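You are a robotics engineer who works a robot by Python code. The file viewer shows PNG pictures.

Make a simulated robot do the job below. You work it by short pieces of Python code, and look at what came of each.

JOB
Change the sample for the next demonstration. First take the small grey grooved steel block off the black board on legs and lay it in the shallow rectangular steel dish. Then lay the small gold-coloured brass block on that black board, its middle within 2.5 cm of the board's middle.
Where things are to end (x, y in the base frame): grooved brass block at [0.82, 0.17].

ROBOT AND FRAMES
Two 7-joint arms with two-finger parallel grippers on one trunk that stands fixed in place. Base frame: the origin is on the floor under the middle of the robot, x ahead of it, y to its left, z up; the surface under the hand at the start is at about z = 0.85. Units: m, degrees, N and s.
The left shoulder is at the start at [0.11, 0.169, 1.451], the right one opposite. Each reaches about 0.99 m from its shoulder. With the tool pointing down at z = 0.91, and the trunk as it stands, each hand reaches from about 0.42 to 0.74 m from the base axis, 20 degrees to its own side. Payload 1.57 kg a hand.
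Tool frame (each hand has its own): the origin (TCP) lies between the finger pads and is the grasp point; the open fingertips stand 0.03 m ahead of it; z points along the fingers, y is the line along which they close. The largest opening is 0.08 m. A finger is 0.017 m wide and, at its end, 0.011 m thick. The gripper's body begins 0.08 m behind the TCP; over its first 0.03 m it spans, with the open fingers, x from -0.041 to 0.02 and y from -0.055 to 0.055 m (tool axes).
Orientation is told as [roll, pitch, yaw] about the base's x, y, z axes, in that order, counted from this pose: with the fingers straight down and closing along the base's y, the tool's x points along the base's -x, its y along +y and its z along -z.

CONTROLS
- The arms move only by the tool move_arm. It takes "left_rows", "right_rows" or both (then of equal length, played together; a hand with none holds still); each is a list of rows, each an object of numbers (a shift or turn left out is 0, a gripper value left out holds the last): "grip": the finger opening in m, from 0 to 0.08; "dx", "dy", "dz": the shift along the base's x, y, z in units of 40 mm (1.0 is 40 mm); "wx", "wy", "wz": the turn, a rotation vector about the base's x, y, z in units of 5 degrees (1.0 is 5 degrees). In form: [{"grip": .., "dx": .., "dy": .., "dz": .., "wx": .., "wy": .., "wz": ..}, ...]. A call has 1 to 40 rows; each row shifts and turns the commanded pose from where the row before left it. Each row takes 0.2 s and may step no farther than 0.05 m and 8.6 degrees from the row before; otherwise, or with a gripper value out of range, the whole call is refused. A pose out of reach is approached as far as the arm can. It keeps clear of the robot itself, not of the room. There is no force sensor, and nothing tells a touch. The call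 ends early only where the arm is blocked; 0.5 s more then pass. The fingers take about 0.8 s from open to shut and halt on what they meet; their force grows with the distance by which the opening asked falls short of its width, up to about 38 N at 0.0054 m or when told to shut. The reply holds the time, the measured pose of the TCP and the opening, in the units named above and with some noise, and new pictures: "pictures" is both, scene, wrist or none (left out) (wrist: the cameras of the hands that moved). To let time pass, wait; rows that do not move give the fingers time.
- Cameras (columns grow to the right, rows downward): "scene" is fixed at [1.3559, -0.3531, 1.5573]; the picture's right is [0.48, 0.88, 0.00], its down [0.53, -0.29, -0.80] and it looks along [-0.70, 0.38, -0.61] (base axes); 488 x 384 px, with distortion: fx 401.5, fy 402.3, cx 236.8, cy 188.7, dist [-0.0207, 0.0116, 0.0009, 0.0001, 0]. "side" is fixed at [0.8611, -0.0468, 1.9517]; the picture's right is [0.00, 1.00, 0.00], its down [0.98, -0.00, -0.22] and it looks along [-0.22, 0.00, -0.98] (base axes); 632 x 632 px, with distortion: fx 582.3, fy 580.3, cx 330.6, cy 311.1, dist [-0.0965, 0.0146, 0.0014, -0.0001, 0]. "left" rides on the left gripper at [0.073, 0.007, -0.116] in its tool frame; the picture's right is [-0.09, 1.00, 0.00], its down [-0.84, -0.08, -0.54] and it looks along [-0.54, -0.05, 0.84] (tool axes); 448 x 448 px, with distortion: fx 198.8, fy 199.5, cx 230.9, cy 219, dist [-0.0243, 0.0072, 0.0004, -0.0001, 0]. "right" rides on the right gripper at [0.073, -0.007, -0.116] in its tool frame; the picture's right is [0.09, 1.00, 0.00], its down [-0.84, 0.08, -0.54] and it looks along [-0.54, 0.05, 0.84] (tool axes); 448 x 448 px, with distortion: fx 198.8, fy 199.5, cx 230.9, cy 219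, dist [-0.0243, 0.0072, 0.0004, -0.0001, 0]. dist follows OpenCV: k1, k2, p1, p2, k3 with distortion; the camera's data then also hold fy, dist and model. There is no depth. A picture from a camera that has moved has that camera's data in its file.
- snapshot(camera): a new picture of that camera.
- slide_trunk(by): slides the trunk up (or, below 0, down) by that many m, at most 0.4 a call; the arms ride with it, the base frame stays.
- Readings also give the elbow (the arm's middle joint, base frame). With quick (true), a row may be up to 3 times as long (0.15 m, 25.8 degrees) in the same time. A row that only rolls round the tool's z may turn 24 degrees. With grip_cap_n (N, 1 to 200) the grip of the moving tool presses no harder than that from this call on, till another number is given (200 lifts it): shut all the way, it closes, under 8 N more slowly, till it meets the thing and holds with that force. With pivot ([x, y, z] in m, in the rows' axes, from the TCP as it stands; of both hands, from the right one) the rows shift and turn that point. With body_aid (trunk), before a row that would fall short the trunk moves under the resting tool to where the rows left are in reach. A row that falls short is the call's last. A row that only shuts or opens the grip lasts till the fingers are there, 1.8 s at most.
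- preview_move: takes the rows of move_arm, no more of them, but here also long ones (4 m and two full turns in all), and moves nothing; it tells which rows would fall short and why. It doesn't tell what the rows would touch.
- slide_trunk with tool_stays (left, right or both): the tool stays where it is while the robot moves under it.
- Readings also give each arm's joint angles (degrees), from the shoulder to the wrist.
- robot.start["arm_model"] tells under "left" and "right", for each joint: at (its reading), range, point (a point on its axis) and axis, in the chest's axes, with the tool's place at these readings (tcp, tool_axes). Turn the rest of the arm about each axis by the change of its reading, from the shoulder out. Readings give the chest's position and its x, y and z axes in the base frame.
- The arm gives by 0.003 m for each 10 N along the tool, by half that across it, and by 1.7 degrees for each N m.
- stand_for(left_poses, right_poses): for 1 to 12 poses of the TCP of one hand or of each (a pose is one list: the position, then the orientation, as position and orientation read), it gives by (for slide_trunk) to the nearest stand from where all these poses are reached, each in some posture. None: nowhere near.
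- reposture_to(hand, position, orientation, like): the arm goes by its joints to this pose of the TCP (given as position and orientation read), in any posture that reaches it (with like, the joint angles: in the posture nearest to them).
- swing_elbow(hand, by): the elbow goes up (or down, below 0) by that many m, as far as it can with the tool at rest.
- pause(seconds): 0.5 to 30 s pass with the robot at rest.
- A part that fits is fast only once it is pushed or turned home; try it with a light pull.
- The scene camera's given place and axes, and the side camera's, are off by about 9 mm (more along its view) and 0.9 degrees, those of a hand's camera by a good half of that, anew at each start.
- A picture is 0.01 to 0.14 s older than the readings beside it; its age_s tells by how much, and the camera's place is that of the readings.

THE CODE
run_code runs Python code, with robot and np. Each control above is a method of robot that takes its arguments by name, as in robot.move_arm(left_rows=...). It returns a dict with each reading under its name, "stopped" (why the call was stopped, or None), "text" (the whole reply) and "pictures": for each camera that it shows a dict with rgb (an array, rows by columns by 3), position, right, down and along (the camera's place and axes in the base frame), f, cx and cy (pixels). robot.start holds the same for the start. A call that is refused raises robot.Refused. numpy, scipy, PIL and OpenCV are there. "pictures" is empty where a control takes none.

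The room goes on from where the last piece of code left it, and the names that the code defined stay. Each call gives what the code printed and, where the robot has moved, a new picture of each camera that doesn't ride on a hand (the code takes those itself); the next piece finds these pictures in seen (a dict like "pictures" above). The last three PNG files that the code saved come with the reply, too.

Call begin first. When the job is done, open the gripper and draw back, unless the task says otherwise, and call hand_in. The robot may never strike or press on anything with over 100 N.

Request:
begin()

```text
The code runs in /workdir/runs/start0.
time_s: 0.0
left_position: [0.6612, 0.2644, 1.1765]
left_orientation: [-0.1, 0.0, 0.0]
left_opening: 0.0798
left_joint angles: [52.2, 35.3, -26.8, 5.1, 14.5, -39.6, 7.4]
left_elbow: [0.4675, 0.2885, 1.3945]
right_position: [0.6479, -0.2958, 1.1935]
right_orientation: [0.1, 0.0, -0.1]
right_opening: 0.0804
right_joint angles: [57.7, 36.7, -27.5, 4.6, 18.8, -39.6, 5.1]
right_elbow: [0.4556, -0.3112, 1.4101]
trunk travel left (down, up): [-0.765, 0.125]
chest position: [0.0045, -0.0, 1.3645]
chest axes: [[1.0, -0.0004, -0.0033], [0.0004, 1.0, 0.0001], [0.0033, -0.0001, 1.0]]
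at 0 s; pictures: scene, side
```

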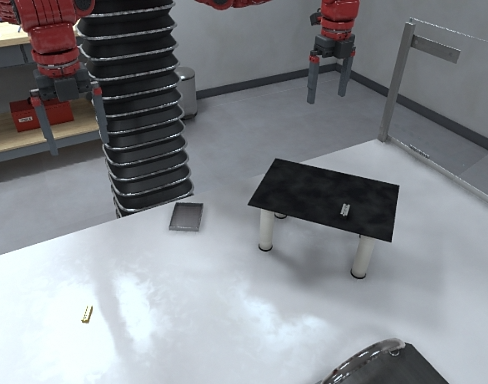

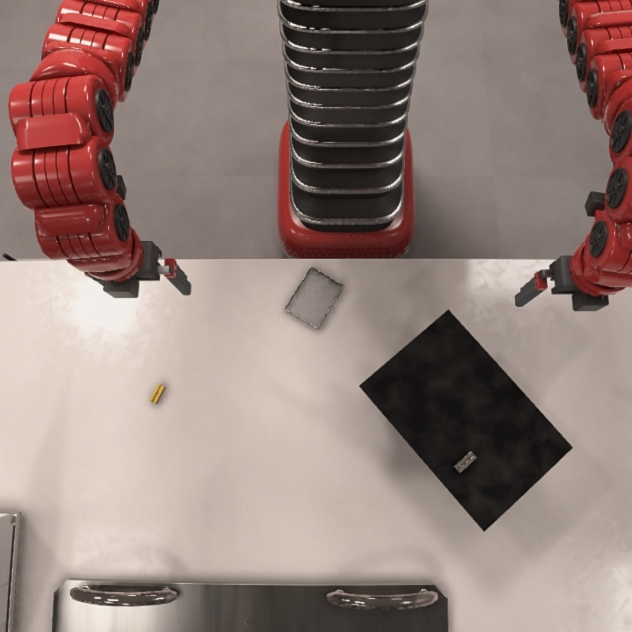

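```python
import cv2
from PIL import Image
print(robot.start.keys())
print(robot.start['arm_model'])
for k,p in robot.start['pictures'].items():
    print(k,{a:b for a,b in p.items() if a!='rgb'})
def save(p,name,box=None,s=1):
    im=Image.fromarray(p['rgb'] if isinstance(p,dict) else p)
    if box: im=im.crop(box)
    if s!=1: im=im.resize((int(im.width*s),int(im.height*s)),Image.BICUBIC)
    im.save(name)
L=robot.snapshot(camera='left'); R=robot.snapshot(camera='right')
print(L['text'])
print({a:b for a,b in L['pictures']['left'].items() if a!='rgb'})
save(L['pictures']['left'],'l.png',s=2);save(R['pictures']['right'],'r.png',s=2)
save(robot.start['pictures']['scene'],'s.png',s=2.5)
```

```text
dict_keys(['stopped', 'text', 'time_s', 'left_position', 'left_orientation', 'left_opening', 'left_joint angles', 'left_elbow', 'right_position', 'right_orientation', 'right_opening', 'right_joint angles', 'right_elbow', 'trunk travel left (down, up)', 'chest position', 'chest axes', 'pictures', 'arm_model'])
{'left': {'at': [52.2, 35.25, -26.76, 5.09, 14.47, -39.65, 7.4], 'range': [[-141.0, 141.0], [-24.0, 37.0], [-36.0, 36.0], [-17.0, 37.0], [-164.0, 164.0], [-39.0, 39.0], [-172.0, 172.0]], 'point': [[0.1052, 0.1695, 0.0859], [0.1593, 0.2386, -0.0652], [0.244, 0.3056, -0.0353], [0.4627, 0.2899, 0.0314], [0.5125, 0.2834, 0.0595], [0.6525, 0.2651, 0.0317], [0.6529, 0.2651, -0.0283]], 'axis': [[-0.0033, 0.0001, 1.0], [2.3706, -1.8385, 0.008], [-0.3391, -0.4289, 1.9238], [-0.0156, -3.9035, -0.873], [-0.865, 0.1128, -0.4889], [-0.3873, -2.9749, -0.001], [-0.0058, 0.0004, 1.0]], 'slides': [False, False, False, False, False, False, False], 'tcp': [0.6538, 0.265, -0.1833], 'tool_axes': [[-1.0, 0.0003, -0.0058], [0.0003, 1.0, -0.0004], [0.0058, -0.0004, -1.0]]}, 'right': {'at': [57.65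, 36.68, -27.51, 4.65, 18.76, -39.63, 5.08], 'range': [[-141.0, 141.0], [-24.0, 37.0], [-36.0, 36.0], [-17.0, 37.0], [-164.0, 164.0], [-39.0, 39.0], [-172.0, 172.0]], 'point': [[0.1052, -0.1692, 0.0859], [0.1536, -0.2449, -0.0616], [0.2306, -0.3169, -0.0241], [0.4484, -0.3126, 0.0475], [0.4985, -0.3082, 0.0757], [0.6391, -0.2958, 0.0478], [0.6395, -0.2957, -0.0122]], 'axis': [[0.0033, -0.0001, -1.0], [-2.5345, -1.6051, -0.0083], [0.3729, -0.5791, -1.8777], [-0.2932, -3.8281, 1.1224], [0.8691, 0.0767, 0.4887], [0.2638, -2.9884, 0.0], [0.0061, 0.0006, -1.0]], 'slides': [False, False, False, False, False, False, False], 'tcp': [0.6405, -0.2957, -0.1672], 'tool_axes': [[-1.0, 0.0006, -0.0061], [0.0006, 1.0, 0.0006], [0.0061, 0.0006, -1.0]]}}
scene {'position': array([ 1.3559, -0.3531,  1.5573]), 'right': array([0.4772, 0.8788, 0.    ]), 'down': array([ 0.5319, -0.2888, -0.796 ]), 'along': array([-0.6996,  0.3798, -0.6053]), 'f': 401.5, 'cx': 236.8, 'cy': 188.7, 'fy': 402.3, 'dist': array([-0.0207,  0.0116,  0.0009,  0.0001,  0.    ]), 'model': 'radial', 'age_s': 0.017}
right {'position': array([ 0.5743, -0.3039,  1.3094]), 'right': array([-9.010e-02,  9.959e-01,  7.000e-04]), 'down': array([0.8369, 0.0754, 0.5422]), 'along': array([ 0.5399,  0.0495, -0.8402]), 'f': 198.8, 'cx': 230.9, 'cy': 219.0, 'fy': 199.5, 'dist': array([-0.0243,  0.0072,  0.0004, -0.0001,  0.    ]), 'model': 'radial', 'age_s': 0.041}
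left {'position': array([0.5877, 0.2701, 1.2924]), 'right': array([ 0.0928,  0.9957, -0.0028]), 'down': array([ 0.8369, -0.0764,  0.542 ]), 'along': array([ 0.5394, -0.0526, -0.8403]), 'f': 198.8, 'cx': 230.9, 'cy': 219.0, 'fy': 199.5, 'dist': array([-0.0243,  0.0072,  0.0004, -0.0001,  0.    ]), 'model': 'radial', 'age_s': 0.021}
side {'position': array([ 0.8611, -0.0468,  1.9517]), 'right': array([0.0047, 1.    , 0.    ]), 'down': array([ 0.9753, -0.0046, -0.2209]), 'along': array([-0.2209,  0.001 , -0.9753]), 'f': 582.3, 'cx': 330.6, 'cy': 311.1, 'fy': 580.3, 'dist': array([-0.0965,  0.0146,  0.0014, -0.0001,  0.    ]), 'model': 'radial', 'age_s': 0.027}
taken
{'position': array([0.5877, 0.2701, 1.2924]), 'right': array([ 0.0928,  0.9957, -0.0028]), 'down': array([ 0.8369, -0.0764,  0.542 ]), 'along': array([ 0.5394, -0.0526, -0.8403]), 'f': 198.8, 'cx': 230.9, 'cy': 219.0, 'fy': 199.5, 'dist': array([-0.0243,  0.0072,  0.0004, -0.0001,  0.    ]), 'model': 'radial', 'age_s': 0.021}
at 0 s; pictures: l.png, r.png, s.png
```

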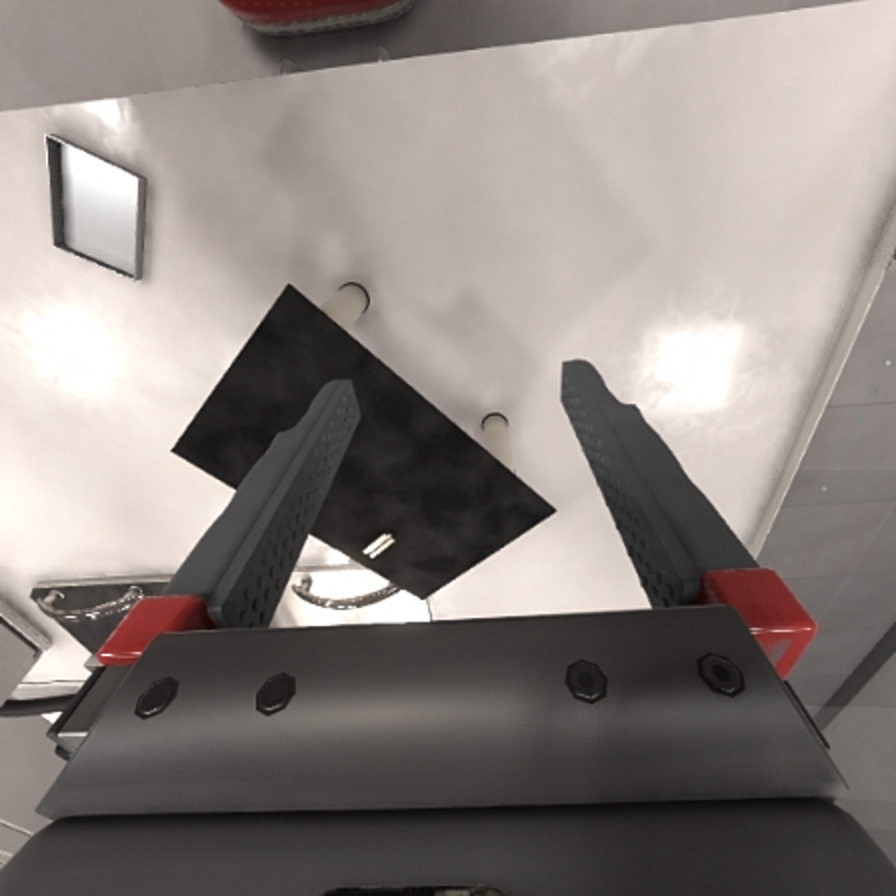

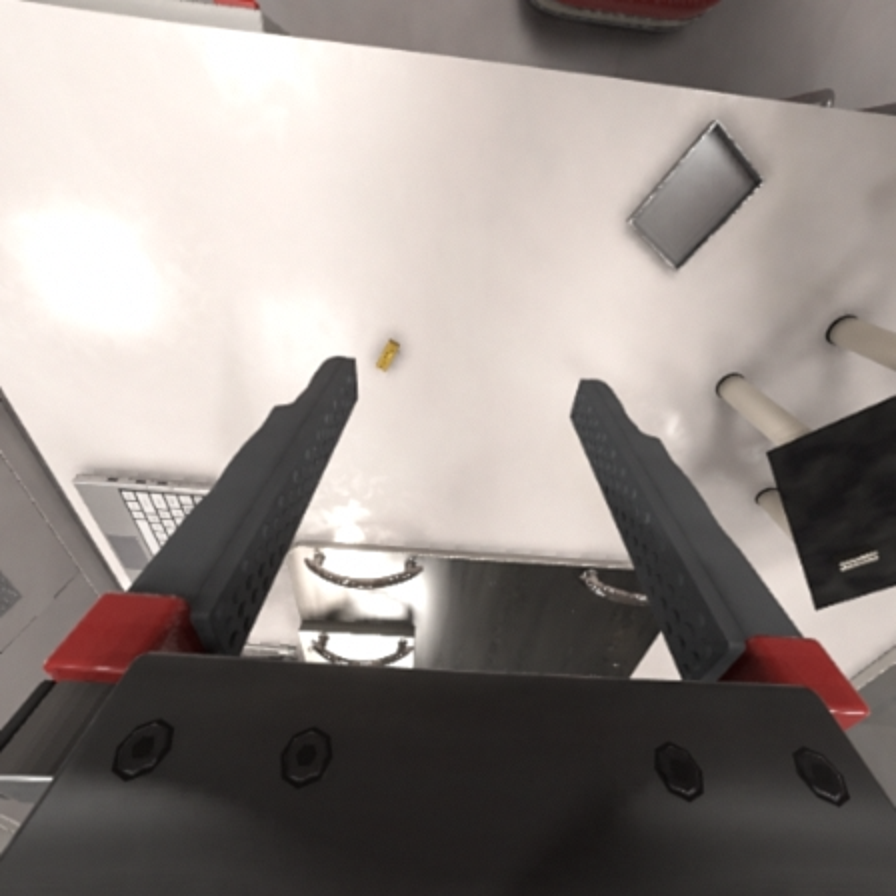

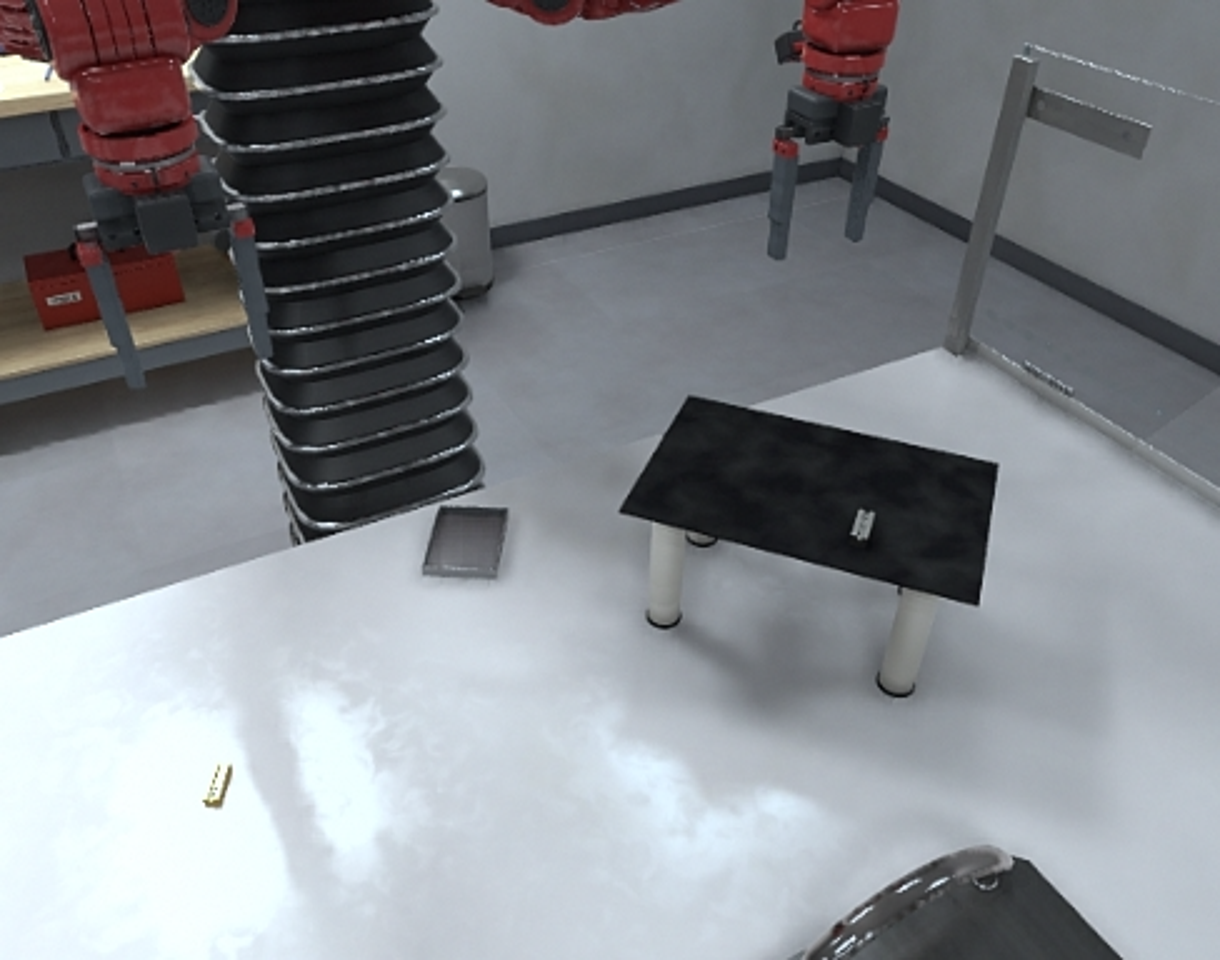

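```python
from scipy.spatial.transform import Rotation as Rot
P0={'scene':robot.start['pictures']['scene'],'side':robot.start['pictures']['side'],'left':L['pictures']['left'],'right':R['pictures']['right']}
def K(p): return np.array([[p['f'],0,p['cx']],[0,p['fy'],p['cy']],[0,0,1.]])
def Rm(p): return np.array([p['right'],p['down'],p['along']])
def ray(p,u,v):
    n=cv2.undistortPointsIter(np.array([[[u,v]]],float),K(p),np.array(p['dist']),None,None,(3,100,1e-10))[0,0]
    d=Rm(p).T@np.array([n[0],n[1],1]); return np.array(p['position']),d/np.linalg.norm(d)
def proj(p,X):
    X=np.atleast_2d(X); c=(X-p['position'])@Rm(p).T
    return cv2.projectPoints(c,np.zeros(3),np.zeros(3),K(p),np.array(p['dist']))[0][:,0]
def onz(p,u,v,z):
    o,d=ray(p,u,v); return o+d*(z-o[2])/d[2]
def tri(obs):
    A=np.zeros((3,3));b=np.zeros(3);rs=[]
    for p,u,v in obs:
        o,d=ray(p,u,v);M=np.eye(3)-np.outer(d,d);A+=M;b+=M@o;rs.append((M,o))
    X=np.linalg.solve(A,b); return X.round(4),[round(float(np.linalg.norm(M@(X-o))),4) for M,o in rs]
sc,sd,l,r=[P0[k] for k in ['scene','side','left','right']]
def z(u,s): return (u+.5)/s-.5
print('A',tri([(sd,448,310),(sc,689/2.5,396/2.5),(l,289/2,284/2)]))
print('B',tri([(sd,360,385),(sc,620/2.5,512/2.5),(l,171/2,451/2),(r,768/2,452/2)]))
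print('C',tri([(sd,484,531),(sc,978/2.5,604/2.5),(l,425/2,599/2),(r,815/2,609/2)]))
print('D',tri([(sd,572,448),(sc,998/2.5,464/2.5),(l,557/2,511/2)]))
print('steel',tri([(sd,465,462),(sc,862/2.5,525/2.5),(l,379/2,545/2),(r,859/2,561/2)]))
print('brass',tri([(sd,158,394),(sc,218/2.5,785/2.5),(r,388/2,355/2)]))
print('dish',tri([(sd,311,268),(sc,439/2.5,507/2.5),(r,716/2,120/2),(l,46/2,134/2)]))
print('dish',tri([(sd,344,286),(sc,508/2.5,508/2.5),(r,763/2,182/2),(l,147/2,177/2)]))
print('dish',tri([(sd,317,329),(sc,497/2.5,574/2.5),(r,676/2,269/2),(l,140/2,280/2)]))
print('dish',tri([(sd,285,310),(sc,423/2.5,572/2.5),(r,627/2,222/2),(l,54/2,245/2)]))
save(sd,'a.png',(420,420,520,520),8);save(sd,'b.png',(110,350,210,450),8);save(sd,'c.png',(265,250,365,350),8)
```

```text
A (array([0.6408, 0.1472, 0.998 ]), [0.0059, 0.0023, 0.0072])
B (array([ 0.7652, -0.002 ,  1.0011]), [0.0058, 0.0085, 0.0071, 0.0088])
C (array([0.9994, 0.1916, 0.9981]), [0.0038, 0.0068, 0.0048, 0.0085])
D (array([0.8758, 0.3428, 0.9944]), [0.0043, 0.0012, 0.0034])
steel (array([0.89  , 0.1627, 1.0122]), [0.0049, 0.0082, 0.0062, 0.0107])
brass (array([ 0.765 , -0.3803,  0.8418]), [0.007, 0.0069, 0.0036])
dish (array([ 0.5162, -0.0869,  0.8587]), [0.0103, 0.007, 0.0131, 0.0052])
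dish (array([ 0.5541, -0.02  ,  0.8558]), [0.0083, 0.0054, 0.011, 0.0023])
dish (array([ 0.64  , -0.0733,  0.8526]), [0.0074, 0.0061, 0.0118, 0.0051])
dish (array([ 0.6011, -0.1388,  0.8538]), [0.0097, 0.007, 0.0107, 0.0078])
at 0 s; pictures: a.png, b.png, c.png
```

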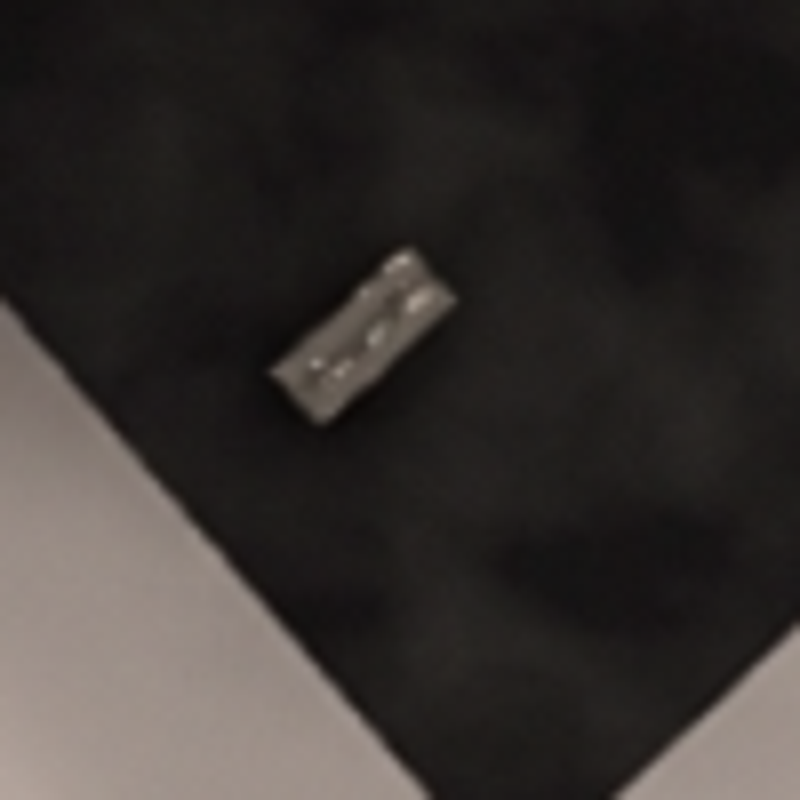

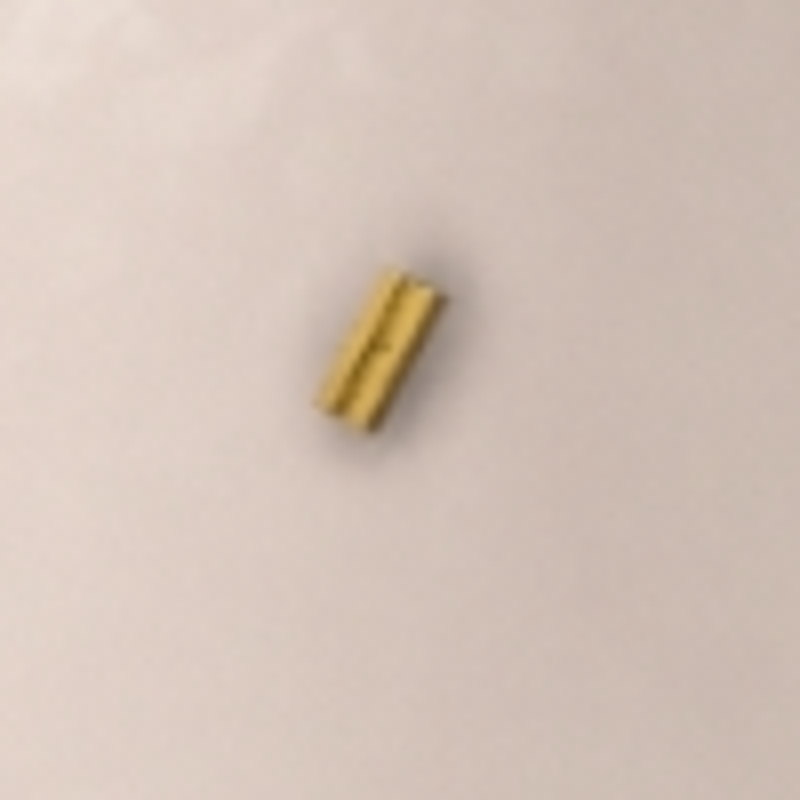

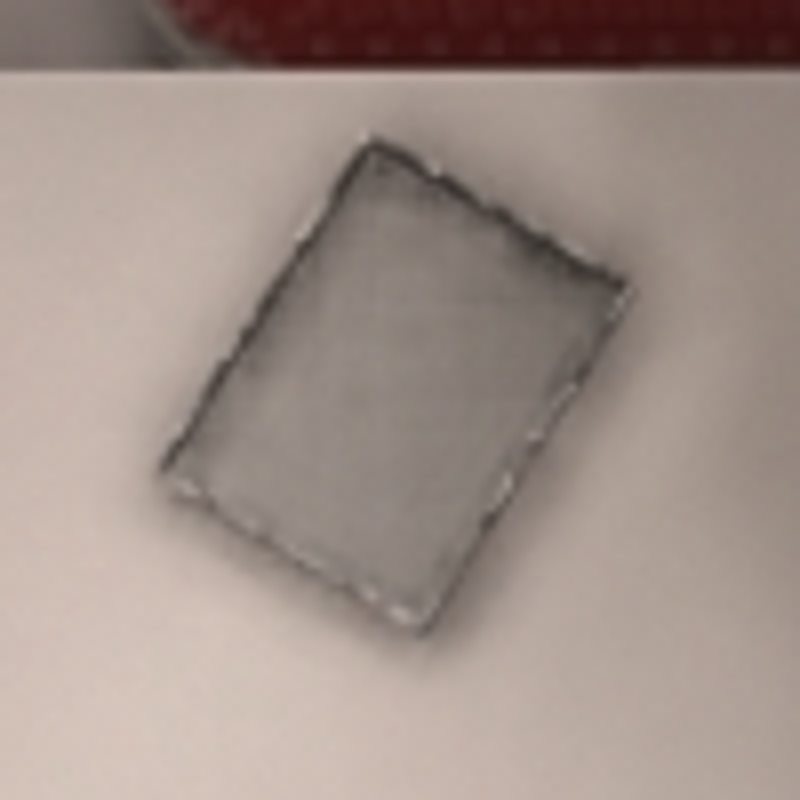

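```python
R0=np.diag([-1.,1,-1])
def ori2R(o): return Rot.from_euler('xyz',o,degrees=True).as_matrix()@R0
def R2ori(M): return Rot.from_matrix(M@R0.T).as_euler('xyz',degrees=True)
def leanR(yaw,lean,diryaw):
    # fingers lean so that the tips point outward along direction diryaw
    d=np.radians(diryaw); ax=np.array([np.sin(d),-np.cos(d),0])
    return Rot.from_rotvec(ax*np.radians(lean)).as_matrix()@ori2R([0,0,yaw])
def sf(**k):
    try:
        r=robot.stand_for(**k); return r['text']
    except robot.Refused as e: return 'REF '+str(e)
print(leanR(0,20,0)[:,2])
for yaw in (-47,133):
  for lean in (0,10,20,30):
    for dy in (-47,0):
        o=R2ori(leanR(yaw,lean,dy))
        print('L steel',yaw,lean,dy,sf(left_poses=[[0.89,0.163,1.035,*o],[0.89,0.163,1.10,*o]]))
print('L dish',sf(left_poses=[[0.578,-0.08,0.885,0,0,-32]]))
print('R brass',sf(right_poses=[[0.765,-0.38,0.88,0,0,-28]]))
for lean in (0,10,20,30):
    for yaw in (0,25):
        o=R2ori(leanR(yaw,lean,yaw))
        print('R board',lean,yaw,sf(right_poses=[[0.82,0.17,1.035,*o],[0.82,0.17,1.10,*o]]))
```

```text
[ 0.34202014  0.         -0.93969262]
L steel -47 0 -47 by: None
L steel -47 0 0 by: None
L steel -47 10 -47 by: None
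L steel -47 10 0 by: None
L steel -47 20 -47 by: None
L steel -47 20 0 by: None
L steel -47 30 -47 by: None
L steel -47 30 0 by: None
L steel 133 0 -47 by: None
L steel 133 0 0 by: None
L steel 133 10 -47 by: None
L steel 133 10 0 by: None
L steel 133 20 -47 by: None
L steel 133 20 0 by: None
L steel 133 30 -47 by: None
L steel 133 30 0 by: None
L dish by: -0.1
R brass by: None
R board 0 0 by: None
R board 0 25 by: None
R board 10 0 by: None
R board 10 25 by: None
R board 20 0 by: None
R board 20 25 by: None
R board 30 0 by: None
R board 30 25 by: None
at 0 s; pictures: scene, side
```

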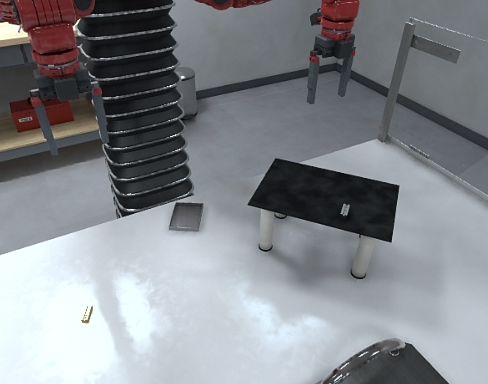

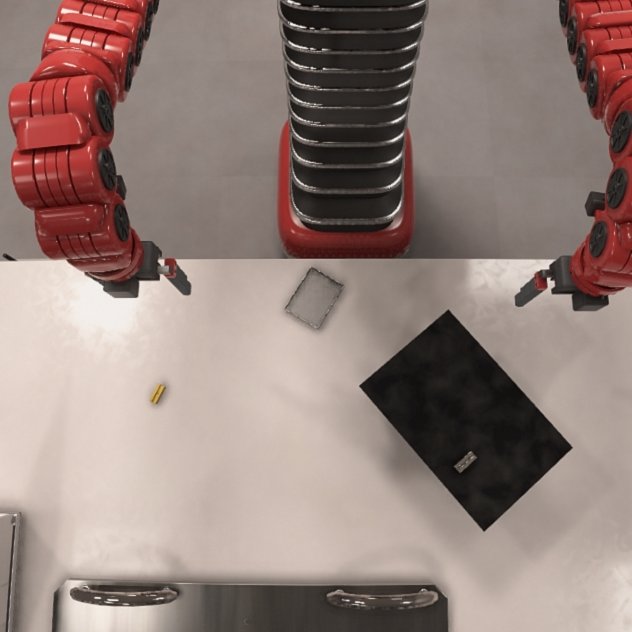

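```python
from scipy.optimize import least_squares
AM=robot.start['arm_model']
CH0=np.array(robot.start['chest position']);CA=np.array(robot.start['chest axes'])
def fk(h,q,pts=False):
    m=AM[h];Rr=np.eye(3);t=np.zeros(3);PP=[]
    for i in range(7):
        a=np.array(m['axis'][i]);p=np.array(m['point'][i])
        PP.append(Rr@p+t)
        Ri=Rot.from_rotvec(a*np.radians(q[i]-m['at'][i])).as_matrix()
        t=t+Rr@(p-Ri@p);Rr=Rr@Ri
    X=Rr@np.array(m['tcp'])+t; M=Rr@np.array(m['tool_axes']).T
    if pts: return X,M,np.array(PP)
    return X,M
X,M,PP=fk('left',robot.start['left_joint angles'],True);print(CA.T@X+CH0,R2ori(CA.T@M))
for h in AM:
    print([round(np.linalg.norm(a),2) for a in AM[h]['axis']])
def ik(h,X,M,q0=None,dz=None,n=6,margin=0.5):
    rg=np.array(AM[h]['range']);lo=np.r_[rg[:,0]+margin,-0.765];hi=np.r_[rg[:,1]-margin,0.125]
    if dz is not None: lo[7]=dz-1e-5;hi[7]=dz+1e-5
    def f(q):
        x,m=fk(h,q[:7]);x=CA.T@x+CH0+[0,0,q[7]];m=CA.T@m
        return np.r_[(x-X),0.2*Rot.from_matrix(m@M.T).as_rotvec()]
    best=None;rng=np.random.default_rng(0)
    for i in range(n):
        s=np.r_[AM[h]['at'] if q0 is None else q0,-0.1] if i==0 else rng.uniform(lo,hi)
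        s=np.clip(s,lo+1e-7,hi-1e-7)
        r=least_squares(f,s,bounds=(lo,hi),x_scale=[30]*7+[.3],max_nfev=80)
        if best is None or r.cost<best.cost-1e-9: best=r
        if best.cost<1e-8: break
    return best.x.round(3),round(float(np.sqrt(2*best.cost)),4)
np.set_printoptions(suppress=True,linewidth=160,precision=4)
import time;t0=time.time()
for lean in (0,20,30,40,50):
    for dy in (-47,0):
        print('L steel',lean,dy,ik('left',np.array([.89,.163,1.03]),leanR(-47,lean,dy),n=2))
for lean in (0,10,20,30):
    print('R brass',lean,ik('right',np.array([.765,-.38,.88]),leanR(-28,lean,-28),n=2))
print(time.time()-t0)
```

```text
[0.65857428 0.26423836 1.17991633] [ 0.06929368 -0.40214702 -0.14098026]
[np.float64(1.0), np.float64(3.0), np.float64(2.0), np.float64(4.0), np.float64(1.0), np.float64(3.0), np.float64(1.0)]
[np.float64(1.0), np.float64(3.0), np.float64(2.0), np.float64(4.0), np.float64(1.0), np.float64(3.0), np.float64(1.0)]
L steel 0 -47 (array([  7.046,  28.264,  -3.826,   8.586,  -0.662, -32.209, -46.74 ,  -0.07 ]), 0.1118)
L steel 0 0 (array([  7.046,  28.264,  -3.826,   8.586,  -0.662, -32.209, -46.74 ,  -0.07 ]), 0.1118)
L steel 20 -47 (array([ 11.067,  28.232,  -2.545,   8.426,  14.082, -29.918, -47.226,  -0.086]), 0.0805)
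L steel 20 0 (array([  6.992,  28.264,  -3.836,   8.585,  -0.805, -28.977, -46.739,  -0.087]), 0.0636)
L steel 30 -47 (array([ 13.164,  28.231,  -1.871,   8.172,  22.218, -28.652, -48.699,  -0.1  ]), 0.0673)
L steel 30 0 (array([  6.959,  28.265,  -3.84 ,   8.585,  -0.893, -27.219, -46.716,  -0.098]), 0.0405)
L steel 40 -47 (array([ 15.222,  28.241,  -1.151,   7.779,  31.046, -27.336, -51.159,  -0.119]), 0.0562)
L steel 40 0 (array([  6.92 ,  28.265,  -3.846,   8.585,  -1.007, -25.312, -46.669,  -0.112]), 0.0184)
L steel 50 -47 (array([ 17.105,  28.26 ,  -0.369,   7.211,  40.661, -25.995, -54.776,  -0.143]), 0.0474)
L steel 50 0 (array([ -1.004,  28.455,   2.486,   8.481,   3.49 , -23.134, -50.446,  -0.134]), 0.0)
R brass 0 (array([ 25.424,  28.415,  -3.894,   8.47 ,  -0.69 , -36.499,   9.973,  -0.21 ]), 0.0463)
R brass 10 (array([ 24.813,  28.423,  -4.081,   8.457,  -2.68 , -34.952,  10.128,  -0.214]), 0.0215)
R brass 20 (array([ 33.125,  29.586, -11.084,   7.202,  -6.262, -32.796,  14.973,  -0.237]), 0.0)
R brass 30 (array([ 51.585,  31.375, -25.394,   5.876, -10.332, -29.738,  25.535,  -0.274]), 0.0)
1.904036045074463
at 0 s; pictures: none, as the robot has not moved
```

```python
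def toolR(lean,head,up=False):
    return leanR(head+(180 if up else 0),lean,head)
def tcp_for(G,M,a=0.022): return np.array(G)-a*M[:,2]
print('left steel')
for lean in (35,40,45,50,55,60,65,70):
    row=[]
    for hd in (-47,-40,-30,-20,-10,0,20,43):
        M=toolR(lean,hd);row.append(ik('left',tcp_for([.89,.163,1.012],M),M,n=1)[1])
    print(lean,row)
print('right steel')
for lean in (50,55,60,65,70):
    row=[]
    for hd in (23,33,43):
        M=toolR(lean,hd);row.append(ik('right',tcp_for([.89,.163,1.012],M),M,n=1)[1])
    print(lean,row)
print('board middle')
for lean in (15,20,25,30,35,40,45,50,55):
    M=toolR(lean,0);a=ik('left',tcp_for([.82,.17,1.012],M),M,n=1)
    M=toolR(lean,25);b=ik('right',tcp_for([.82,.17,1.012],M),M,n=1)
    print(lean,a,b)
```

```text
left steel
35 [0.056, 0.0469, 0.0357, 0.0269, 0.0214, 0.0196, 0.0277, 0.0521]
40 [0.0502, 0.0398, 0.0266, 0.0277, 0.0213, 0.0073, 0.0171, 0.0457]
45 [0.0451, 0.0333, 0.027, 0.0061, 0.0152, 0.0135, 0.0208, 0.04]
50 [0.0406, 0.0276, 0.0107, 0.0, 0.0093, 0.0115, 0.0138, 0.035]
55 [0.0368, 0.0227, 0.004, 0.0, 0.0032, 0.0051, 0.0067, 0.0307]
60 [0.0337, 0.0185, 0.0, 0.0062, 0.001, 0.0, 0.0, 0.0271]
65 [0.0312, 0.0152, 0.0, 0.004, 0.0, 0.0078, 0.0071, 0.0243]
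70 [0.0293, 0.0126, 0.0172, 0.0026, 0.0, 0.0042, 0.0, 0.0221]
right steel
50 [0.0387, 0.0415, 0.0498]
55 [0.0289, 0.0323, 0.0418]
60 [0.0213, 0.0238, 0.0347]
65 [0.0129, 0.0164, 0.0287]
70 [0.0056, 0.0101, 0.0239]
board middle
15 (array([  7.562,  28.264,  -3.83 ,   8.585,  -0.689, -33.286,  -0.259,  -0.063]), 0.0212) (array([-17.991,  28.415,  -3.892,   8.47 ,  -0.745, -29.84 ,   0.338,  -0.082]), 0.0748)
20 (array([  7.562,  28.264,  -3.828,   8.586,  -0.679, -32.553,  -0.26 ,  -0.066]), 0.0076) (array([-18.01 ,  28.415,  -3.895,   8.47 ,  -0.794, -29.084,   0.348,  -0.087]), 0.0616)
25 (array([ 11.966,  32.321,  -6.803,   6.266,   0.829, -32.283,   2.212,  -0.151]), 0.0) (array([-18.03 ,  28.415,  -3.899,   8.47 ,  -0.849, -28.3  ,   0.364,  -0.093]), 0.0486)
30 (array([ 17.774,  35.557, -10.498,   3.767,   3.899, -30.217,   5.108,  -0.207]), 0.0) (array([-18.052,  28.415,  -3.903,   8.469,  -0.91 , -27.483,   0.386,  -0.099]), 0.0359)
35 (array([ 37.134,  33.099, -25.197,   5.561,  -1.447, -28.069,  14.81 ,  -0.161]), 0.0) (array([-18.076,  28.416,  -3.907,   8.47 ,  -0.98 , -26.626,   0.416,  -0.106]), 0.0233)
40 (array([ 28.803,  34.302, -18.12 ,  12.566,   1.607, -37.018,  10.623,  -0.299]), 0.0) (array([-18.103,  28.416,  -3.912,   8.469,  -1.063, -25.721,   0.457,  -0.114]), 0.0111)
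45 (array([ 44.239,  36.186, -28.316,   8.58 ,   3.326, -30.246,  18.62 ,  -0.271]), 0.0) (array([-16.186,  29.58 ,  -5.398,   7.093,  -1.637, -24.046,   1.72 ,  -0.137]), 0.0)
50 (array([ 21.957,  35.708, -12.55 ,  14.989,   3.268, -38.492,   8.308,  -0.393]), 0.0001) (array([-14.817,  34.101,  -6.069,   4.464,   0.396, -23.302,   2.901,  -0.238]), 0.0)
55 (array([ 29.14 ,  34.377, -18.612,  17.198,  -1.597, -38.32 ,  10.024,  -0.392]), 0.0001) (array([ -1.001,  32.771, -17.513,   1.62 ,  -7.884, -16.512,  15.227,  -0.174]), 0.0)
at 0 s; pictures: none, as the robot has not moved
```

```python
state=robot.start
def cur(h): return np.array(state[h+'_position']),ori2R(state[h+'_orientation'])
def mkrows(X0,M0,X1,M1,step=0.03,astep=6,grip=None,n=None):
    d=np.array(X1)-X0;w=np.degrees(Rot.from_matrix(M1@M0.T).as_rotvec())
    if n is None: n=max(1,int(np.ceil(max(np.linalg.norm(d)/step,np.linalg.norm(w)/astep))))
    row=dict(dx=d[0]/n/.04,dy=d[1]/n/.04,dz=d[2]/n/.04,wx=w[0]/n/5,wy=w[1]/n/5,wz=w[2]/n/5)
    row={k:float(v) for k,v in row.items()}
    if grip is not None: row['grip']=grip
    return [dict(row) for _ in range(n)]
def show(h=None):
    for k in ([h] if h else ['left','right']):
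        print(k,state[k+'_position'],state[k+'_orientation'],'open',state[k+'_opening'],'q',state[k+'_joint angles'],'elb',state[k+'_elbow'])
    print('  chest',state['chest position'],'t',state['time_s'],'stopped',state['stopped'])
def pv(h,X,M,**k):
    X0,M0=cur(h);rows=mkrows(X0,M0,X,M,**k)
    return robot.preview_move(**{h+'_rows':rows})
def go(h,X,M,step=0.03,astep=6,grip=None,**k):
    global state
    X0,M0=cur(h);rows=mkrows(X0,M0,X,M,step,astep,grip)
    state=robot.move_arm(**{h+'_rows':rows},**k);show(h)
    X1,M1=cur(h);print('  err mm',((X1-X)*1000).round(1),'deg',np.degrees(Rot.from_matrix(M1@M.T).as_rotvec()).round(1))
    return state
VIEWS=[]
def snap(h):
    r=robot.snapshot(camera=h);p=r['pictures'][h];p['cam']=h
    if h in('left','right'): p['tcp']=cur(h)
    VIEWS.append(p);return p
for k,p in P0.items():
    p['cam']=k
    if k in ('left','right'): p['tcp']=cur(k)
    VIEWS.append(p)
r_=pv('left',[.74,.2,1.17],toolR(15,-15));print(r_)
r_=pv('right',[.68,-.2,1.15],toolR(0,20));print(r_)
```

```text
{'stopped': None, 'text': 'every row is in reach', 'every row is in reach': '', 'pictures': {}}
{'stopped': None, 'text': 'every row is in reach', 'every row is in reach': '', 'pictures': {}}
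at 0 s; pictures: scene, side
```

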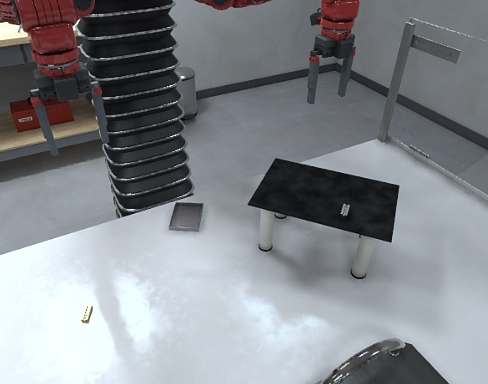

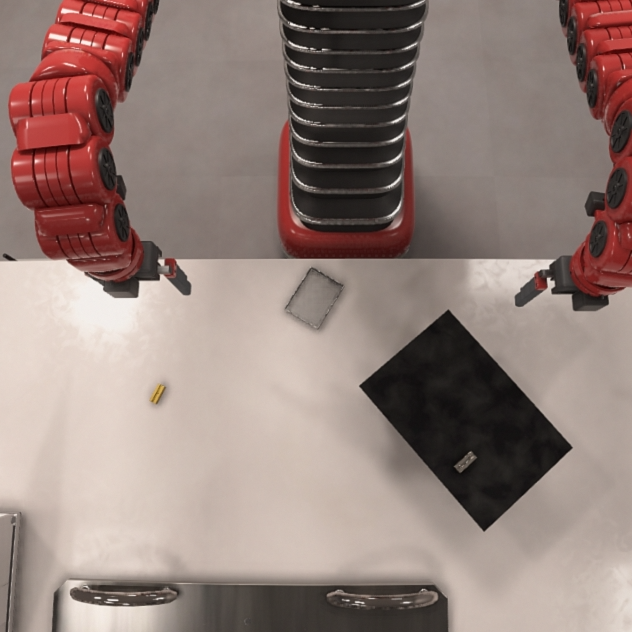

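```python
go('left',np.array([.76,.18,1.16]),toolR(10,-15));p=snap('left');save(p,'a.png',s=2)
go('left',np.array([.70,.28,1.12]),toolR(12,-50));p=snap('left');save(p,'b.png',s=2)
go('left',np.array([.70,.08,1.12]),toolR(12,35));p=snap('left');save(p,'c.png',s=2)
```

```text
left [0.7624, 0.1785, 1.1628] [0.0, -9.7, -15.2] open 0.0798 q [17.2, 34.7, -10.0, 1.9, 6.8, -33.6, -10.7] elb [0.5248, 0.2047, 1.3921]
  chest [0.0049, -0.0003, 1.3683] t 1.9 stopped None
  err mm [ 2.4 -1.5  2.8] deg [ 0.1  0.3 -0.2]
left [0.6968, 0.2805, 1.1197] [0.1, -12.2, -49.7] open 0.0798 q [55.1, 32.7, -25.5, 4.8, 16.6, -35.3, -48.0] elb [0.4634, 0.3254, 1.3402]
  chest [0.0039, -0.0002, 1.3468] t 4.5 stopped None
  err mm [-3.2  0.5 -0.3] deg [-0.1 -0.2  0.3]
left [0.7002, 0.0797, 1.1213] [-0.1, -12.1, 34.8] open 0.0798 q [34.6, 34.4, -31.1, 3.7, 1.0, -35.1, 62.6] elb [0.4813, 0.1392, 1.3508]
  chest [0.0039, -0.0015, 1.3469] t 8.9 stopped None
  err mm [ 0.2 -0.3  1.3] deg [-0.  -0.1 -0.2]
at 9 s; pictures: scene, side, a.png, b.png, c.png
```

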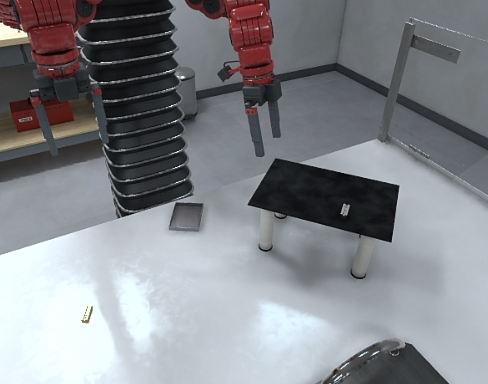

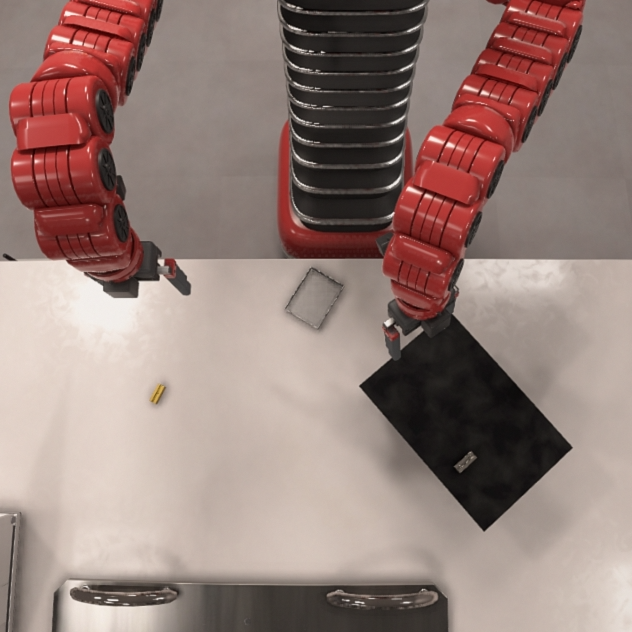

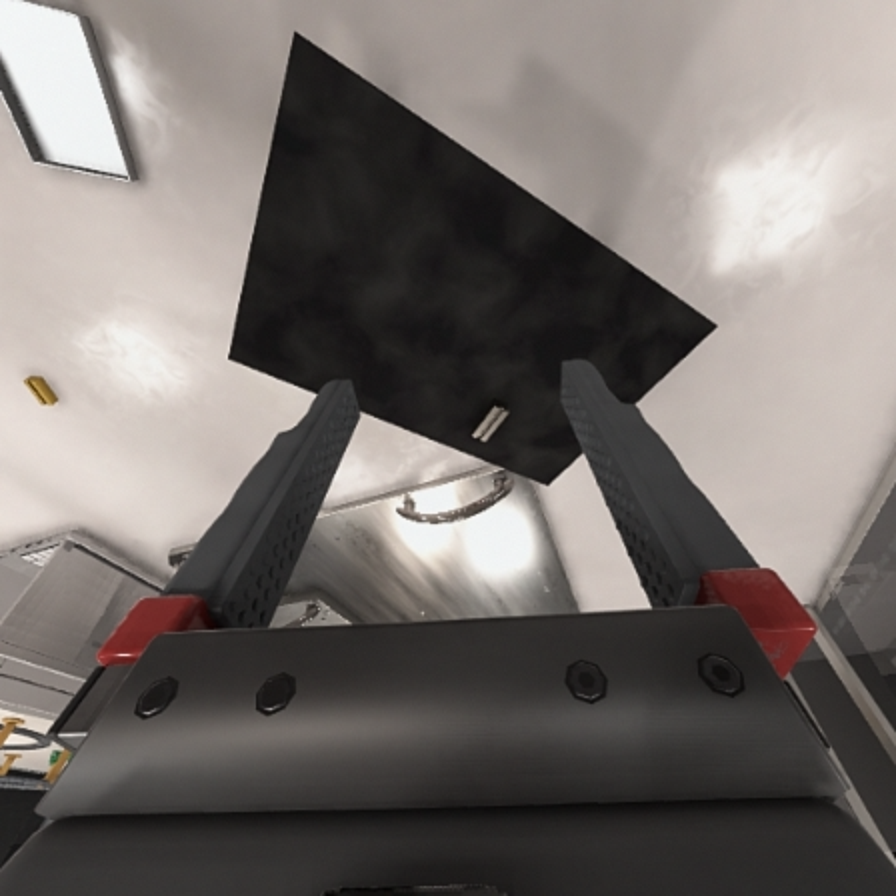

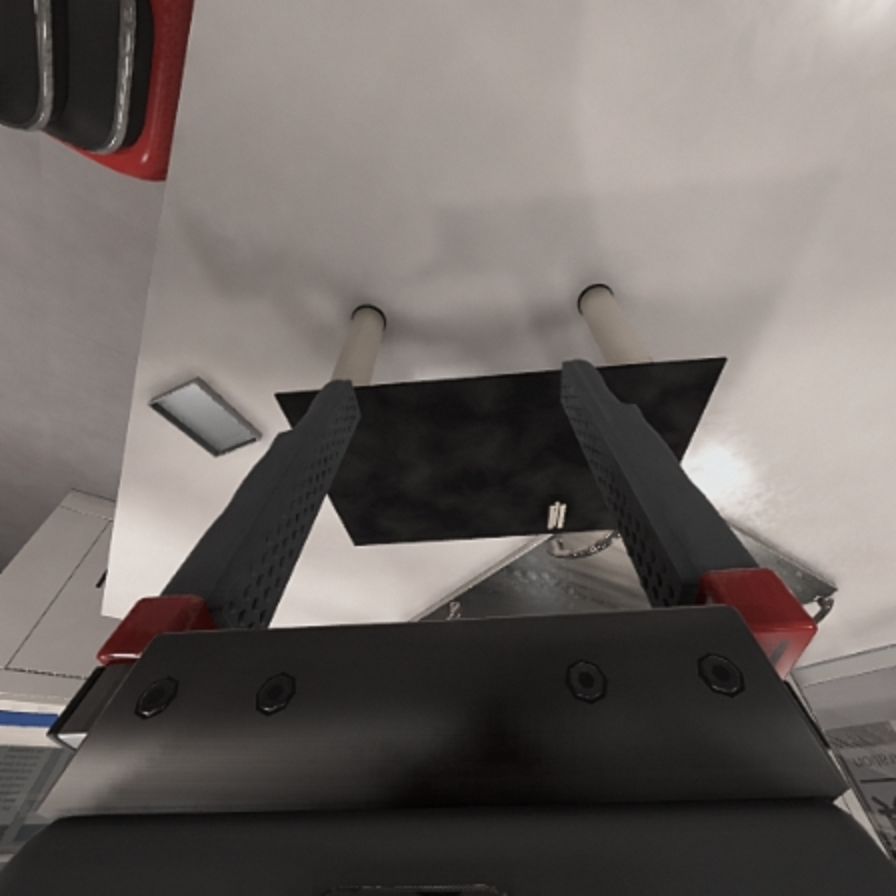

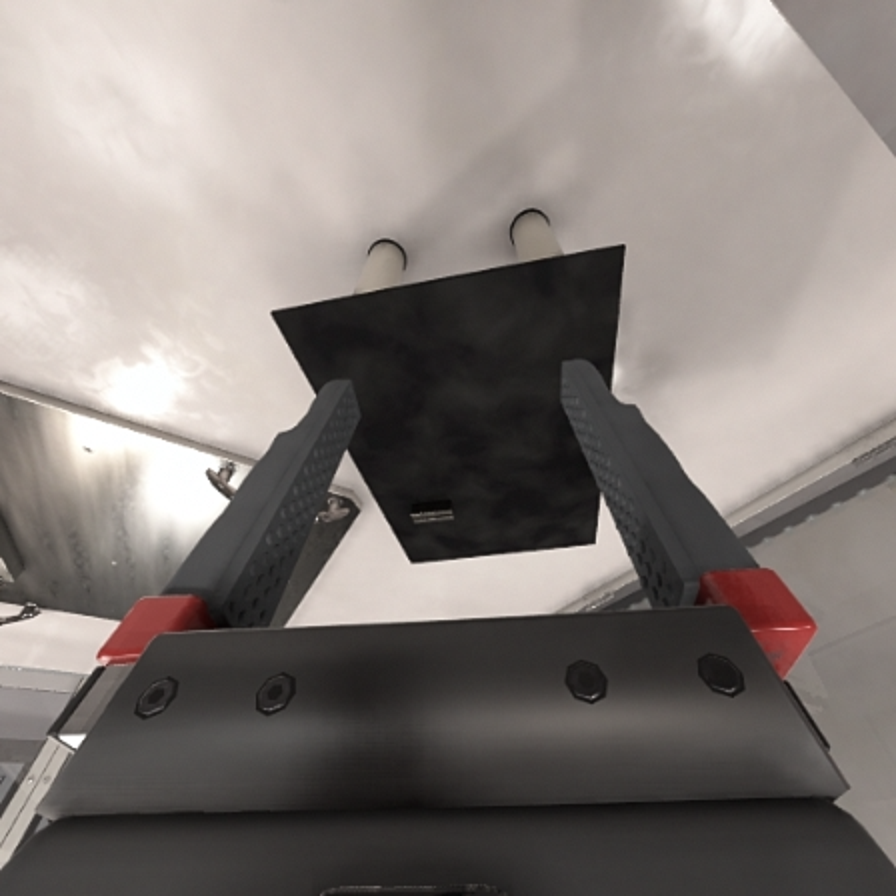

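```python
save(seen['scene'],'a.png',(200,30,320,170),6)
go('left',np.array([.76,.18,1.13]),toolR(5,0));p=snap('left')
go('left',np.array([.80,.19,1.11]),toolR(25,-20));p=snap('left');save(p,'b.png',s=2)
print(pv('left',np.array([.76,.19,1.14]),leanR(90,10,0)))
go('left',np.array([.76,.19,1.14]),leanR(80,10,0));p=snap('left')
go('left',np.array([.77,.19,1.14]),leanR(155,15,0));p=snap('left');save(p,'c.png',s=2)
```

```text
left [0.7558, 0.1731, 1.1285] [0.3, -5.5, 2.9] open 0.0798 q [0.1, 34.6, 0.0, 0.6, -0.6, -33.5, 2.7] elb [0.5314, 0.1708, 1.3748]
  chest [0.0059, -0.0017, 1.3565] t 11.2 stopped None
  err mm [-4.2 -6.9 -1.5] deg [ 0.3 -0.5  2.9]
left [0.798, 0.1913, 1.1083] [0.0, -25.1, -19.9] open 0.0798 q [28.0, 27.3, -15.4, 9.1, 3.6, -31.8, -17.2] elb [0.5075, 0.236, 1.2857]
  chest [0.0058, -0.0014, 1.3566] t 13.0 stopped None
  err mm [-2.   1.3 -1.7] deg [-0.  -0.1  0.1]
{'stopped': None, 'text': 'every row is in reach', 'every row is in reach': '', 'pictures': {}}
left [0.7599, 0.1883, 1.1412] [-9.9, -1.6, 80.1] open 0.0798 q [17.8, 31.8, -10.7, 5.9, 1.6, -36.1, 84.2] elb [0.5231, 0.2052, 1.35]
  chest [0.0059, -0.0016, 1.3564] t 17.0 stopped None
  err mm [-0.1 -1.7  1.2] deg [-0.1 -0.  -0.1]
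left [0.7695, 0.1896, 1.1392] [-6.2, 13.4, 154.5] open 0.0798 q [20.2, 29.5, -12.6, 8.7, -2.0, -36.2, 159.3] elb [0.5129, 0.2049, 1.3277]
  chest [0.0048, -0.0001, 1.3635] t 20.2 stopped None
  err mm [-0.5 -0.4 -0.8] deg [-0.2  0.3  0.2]
at 20 s; pictures: scene, side, a.png, b.png, c.png
```

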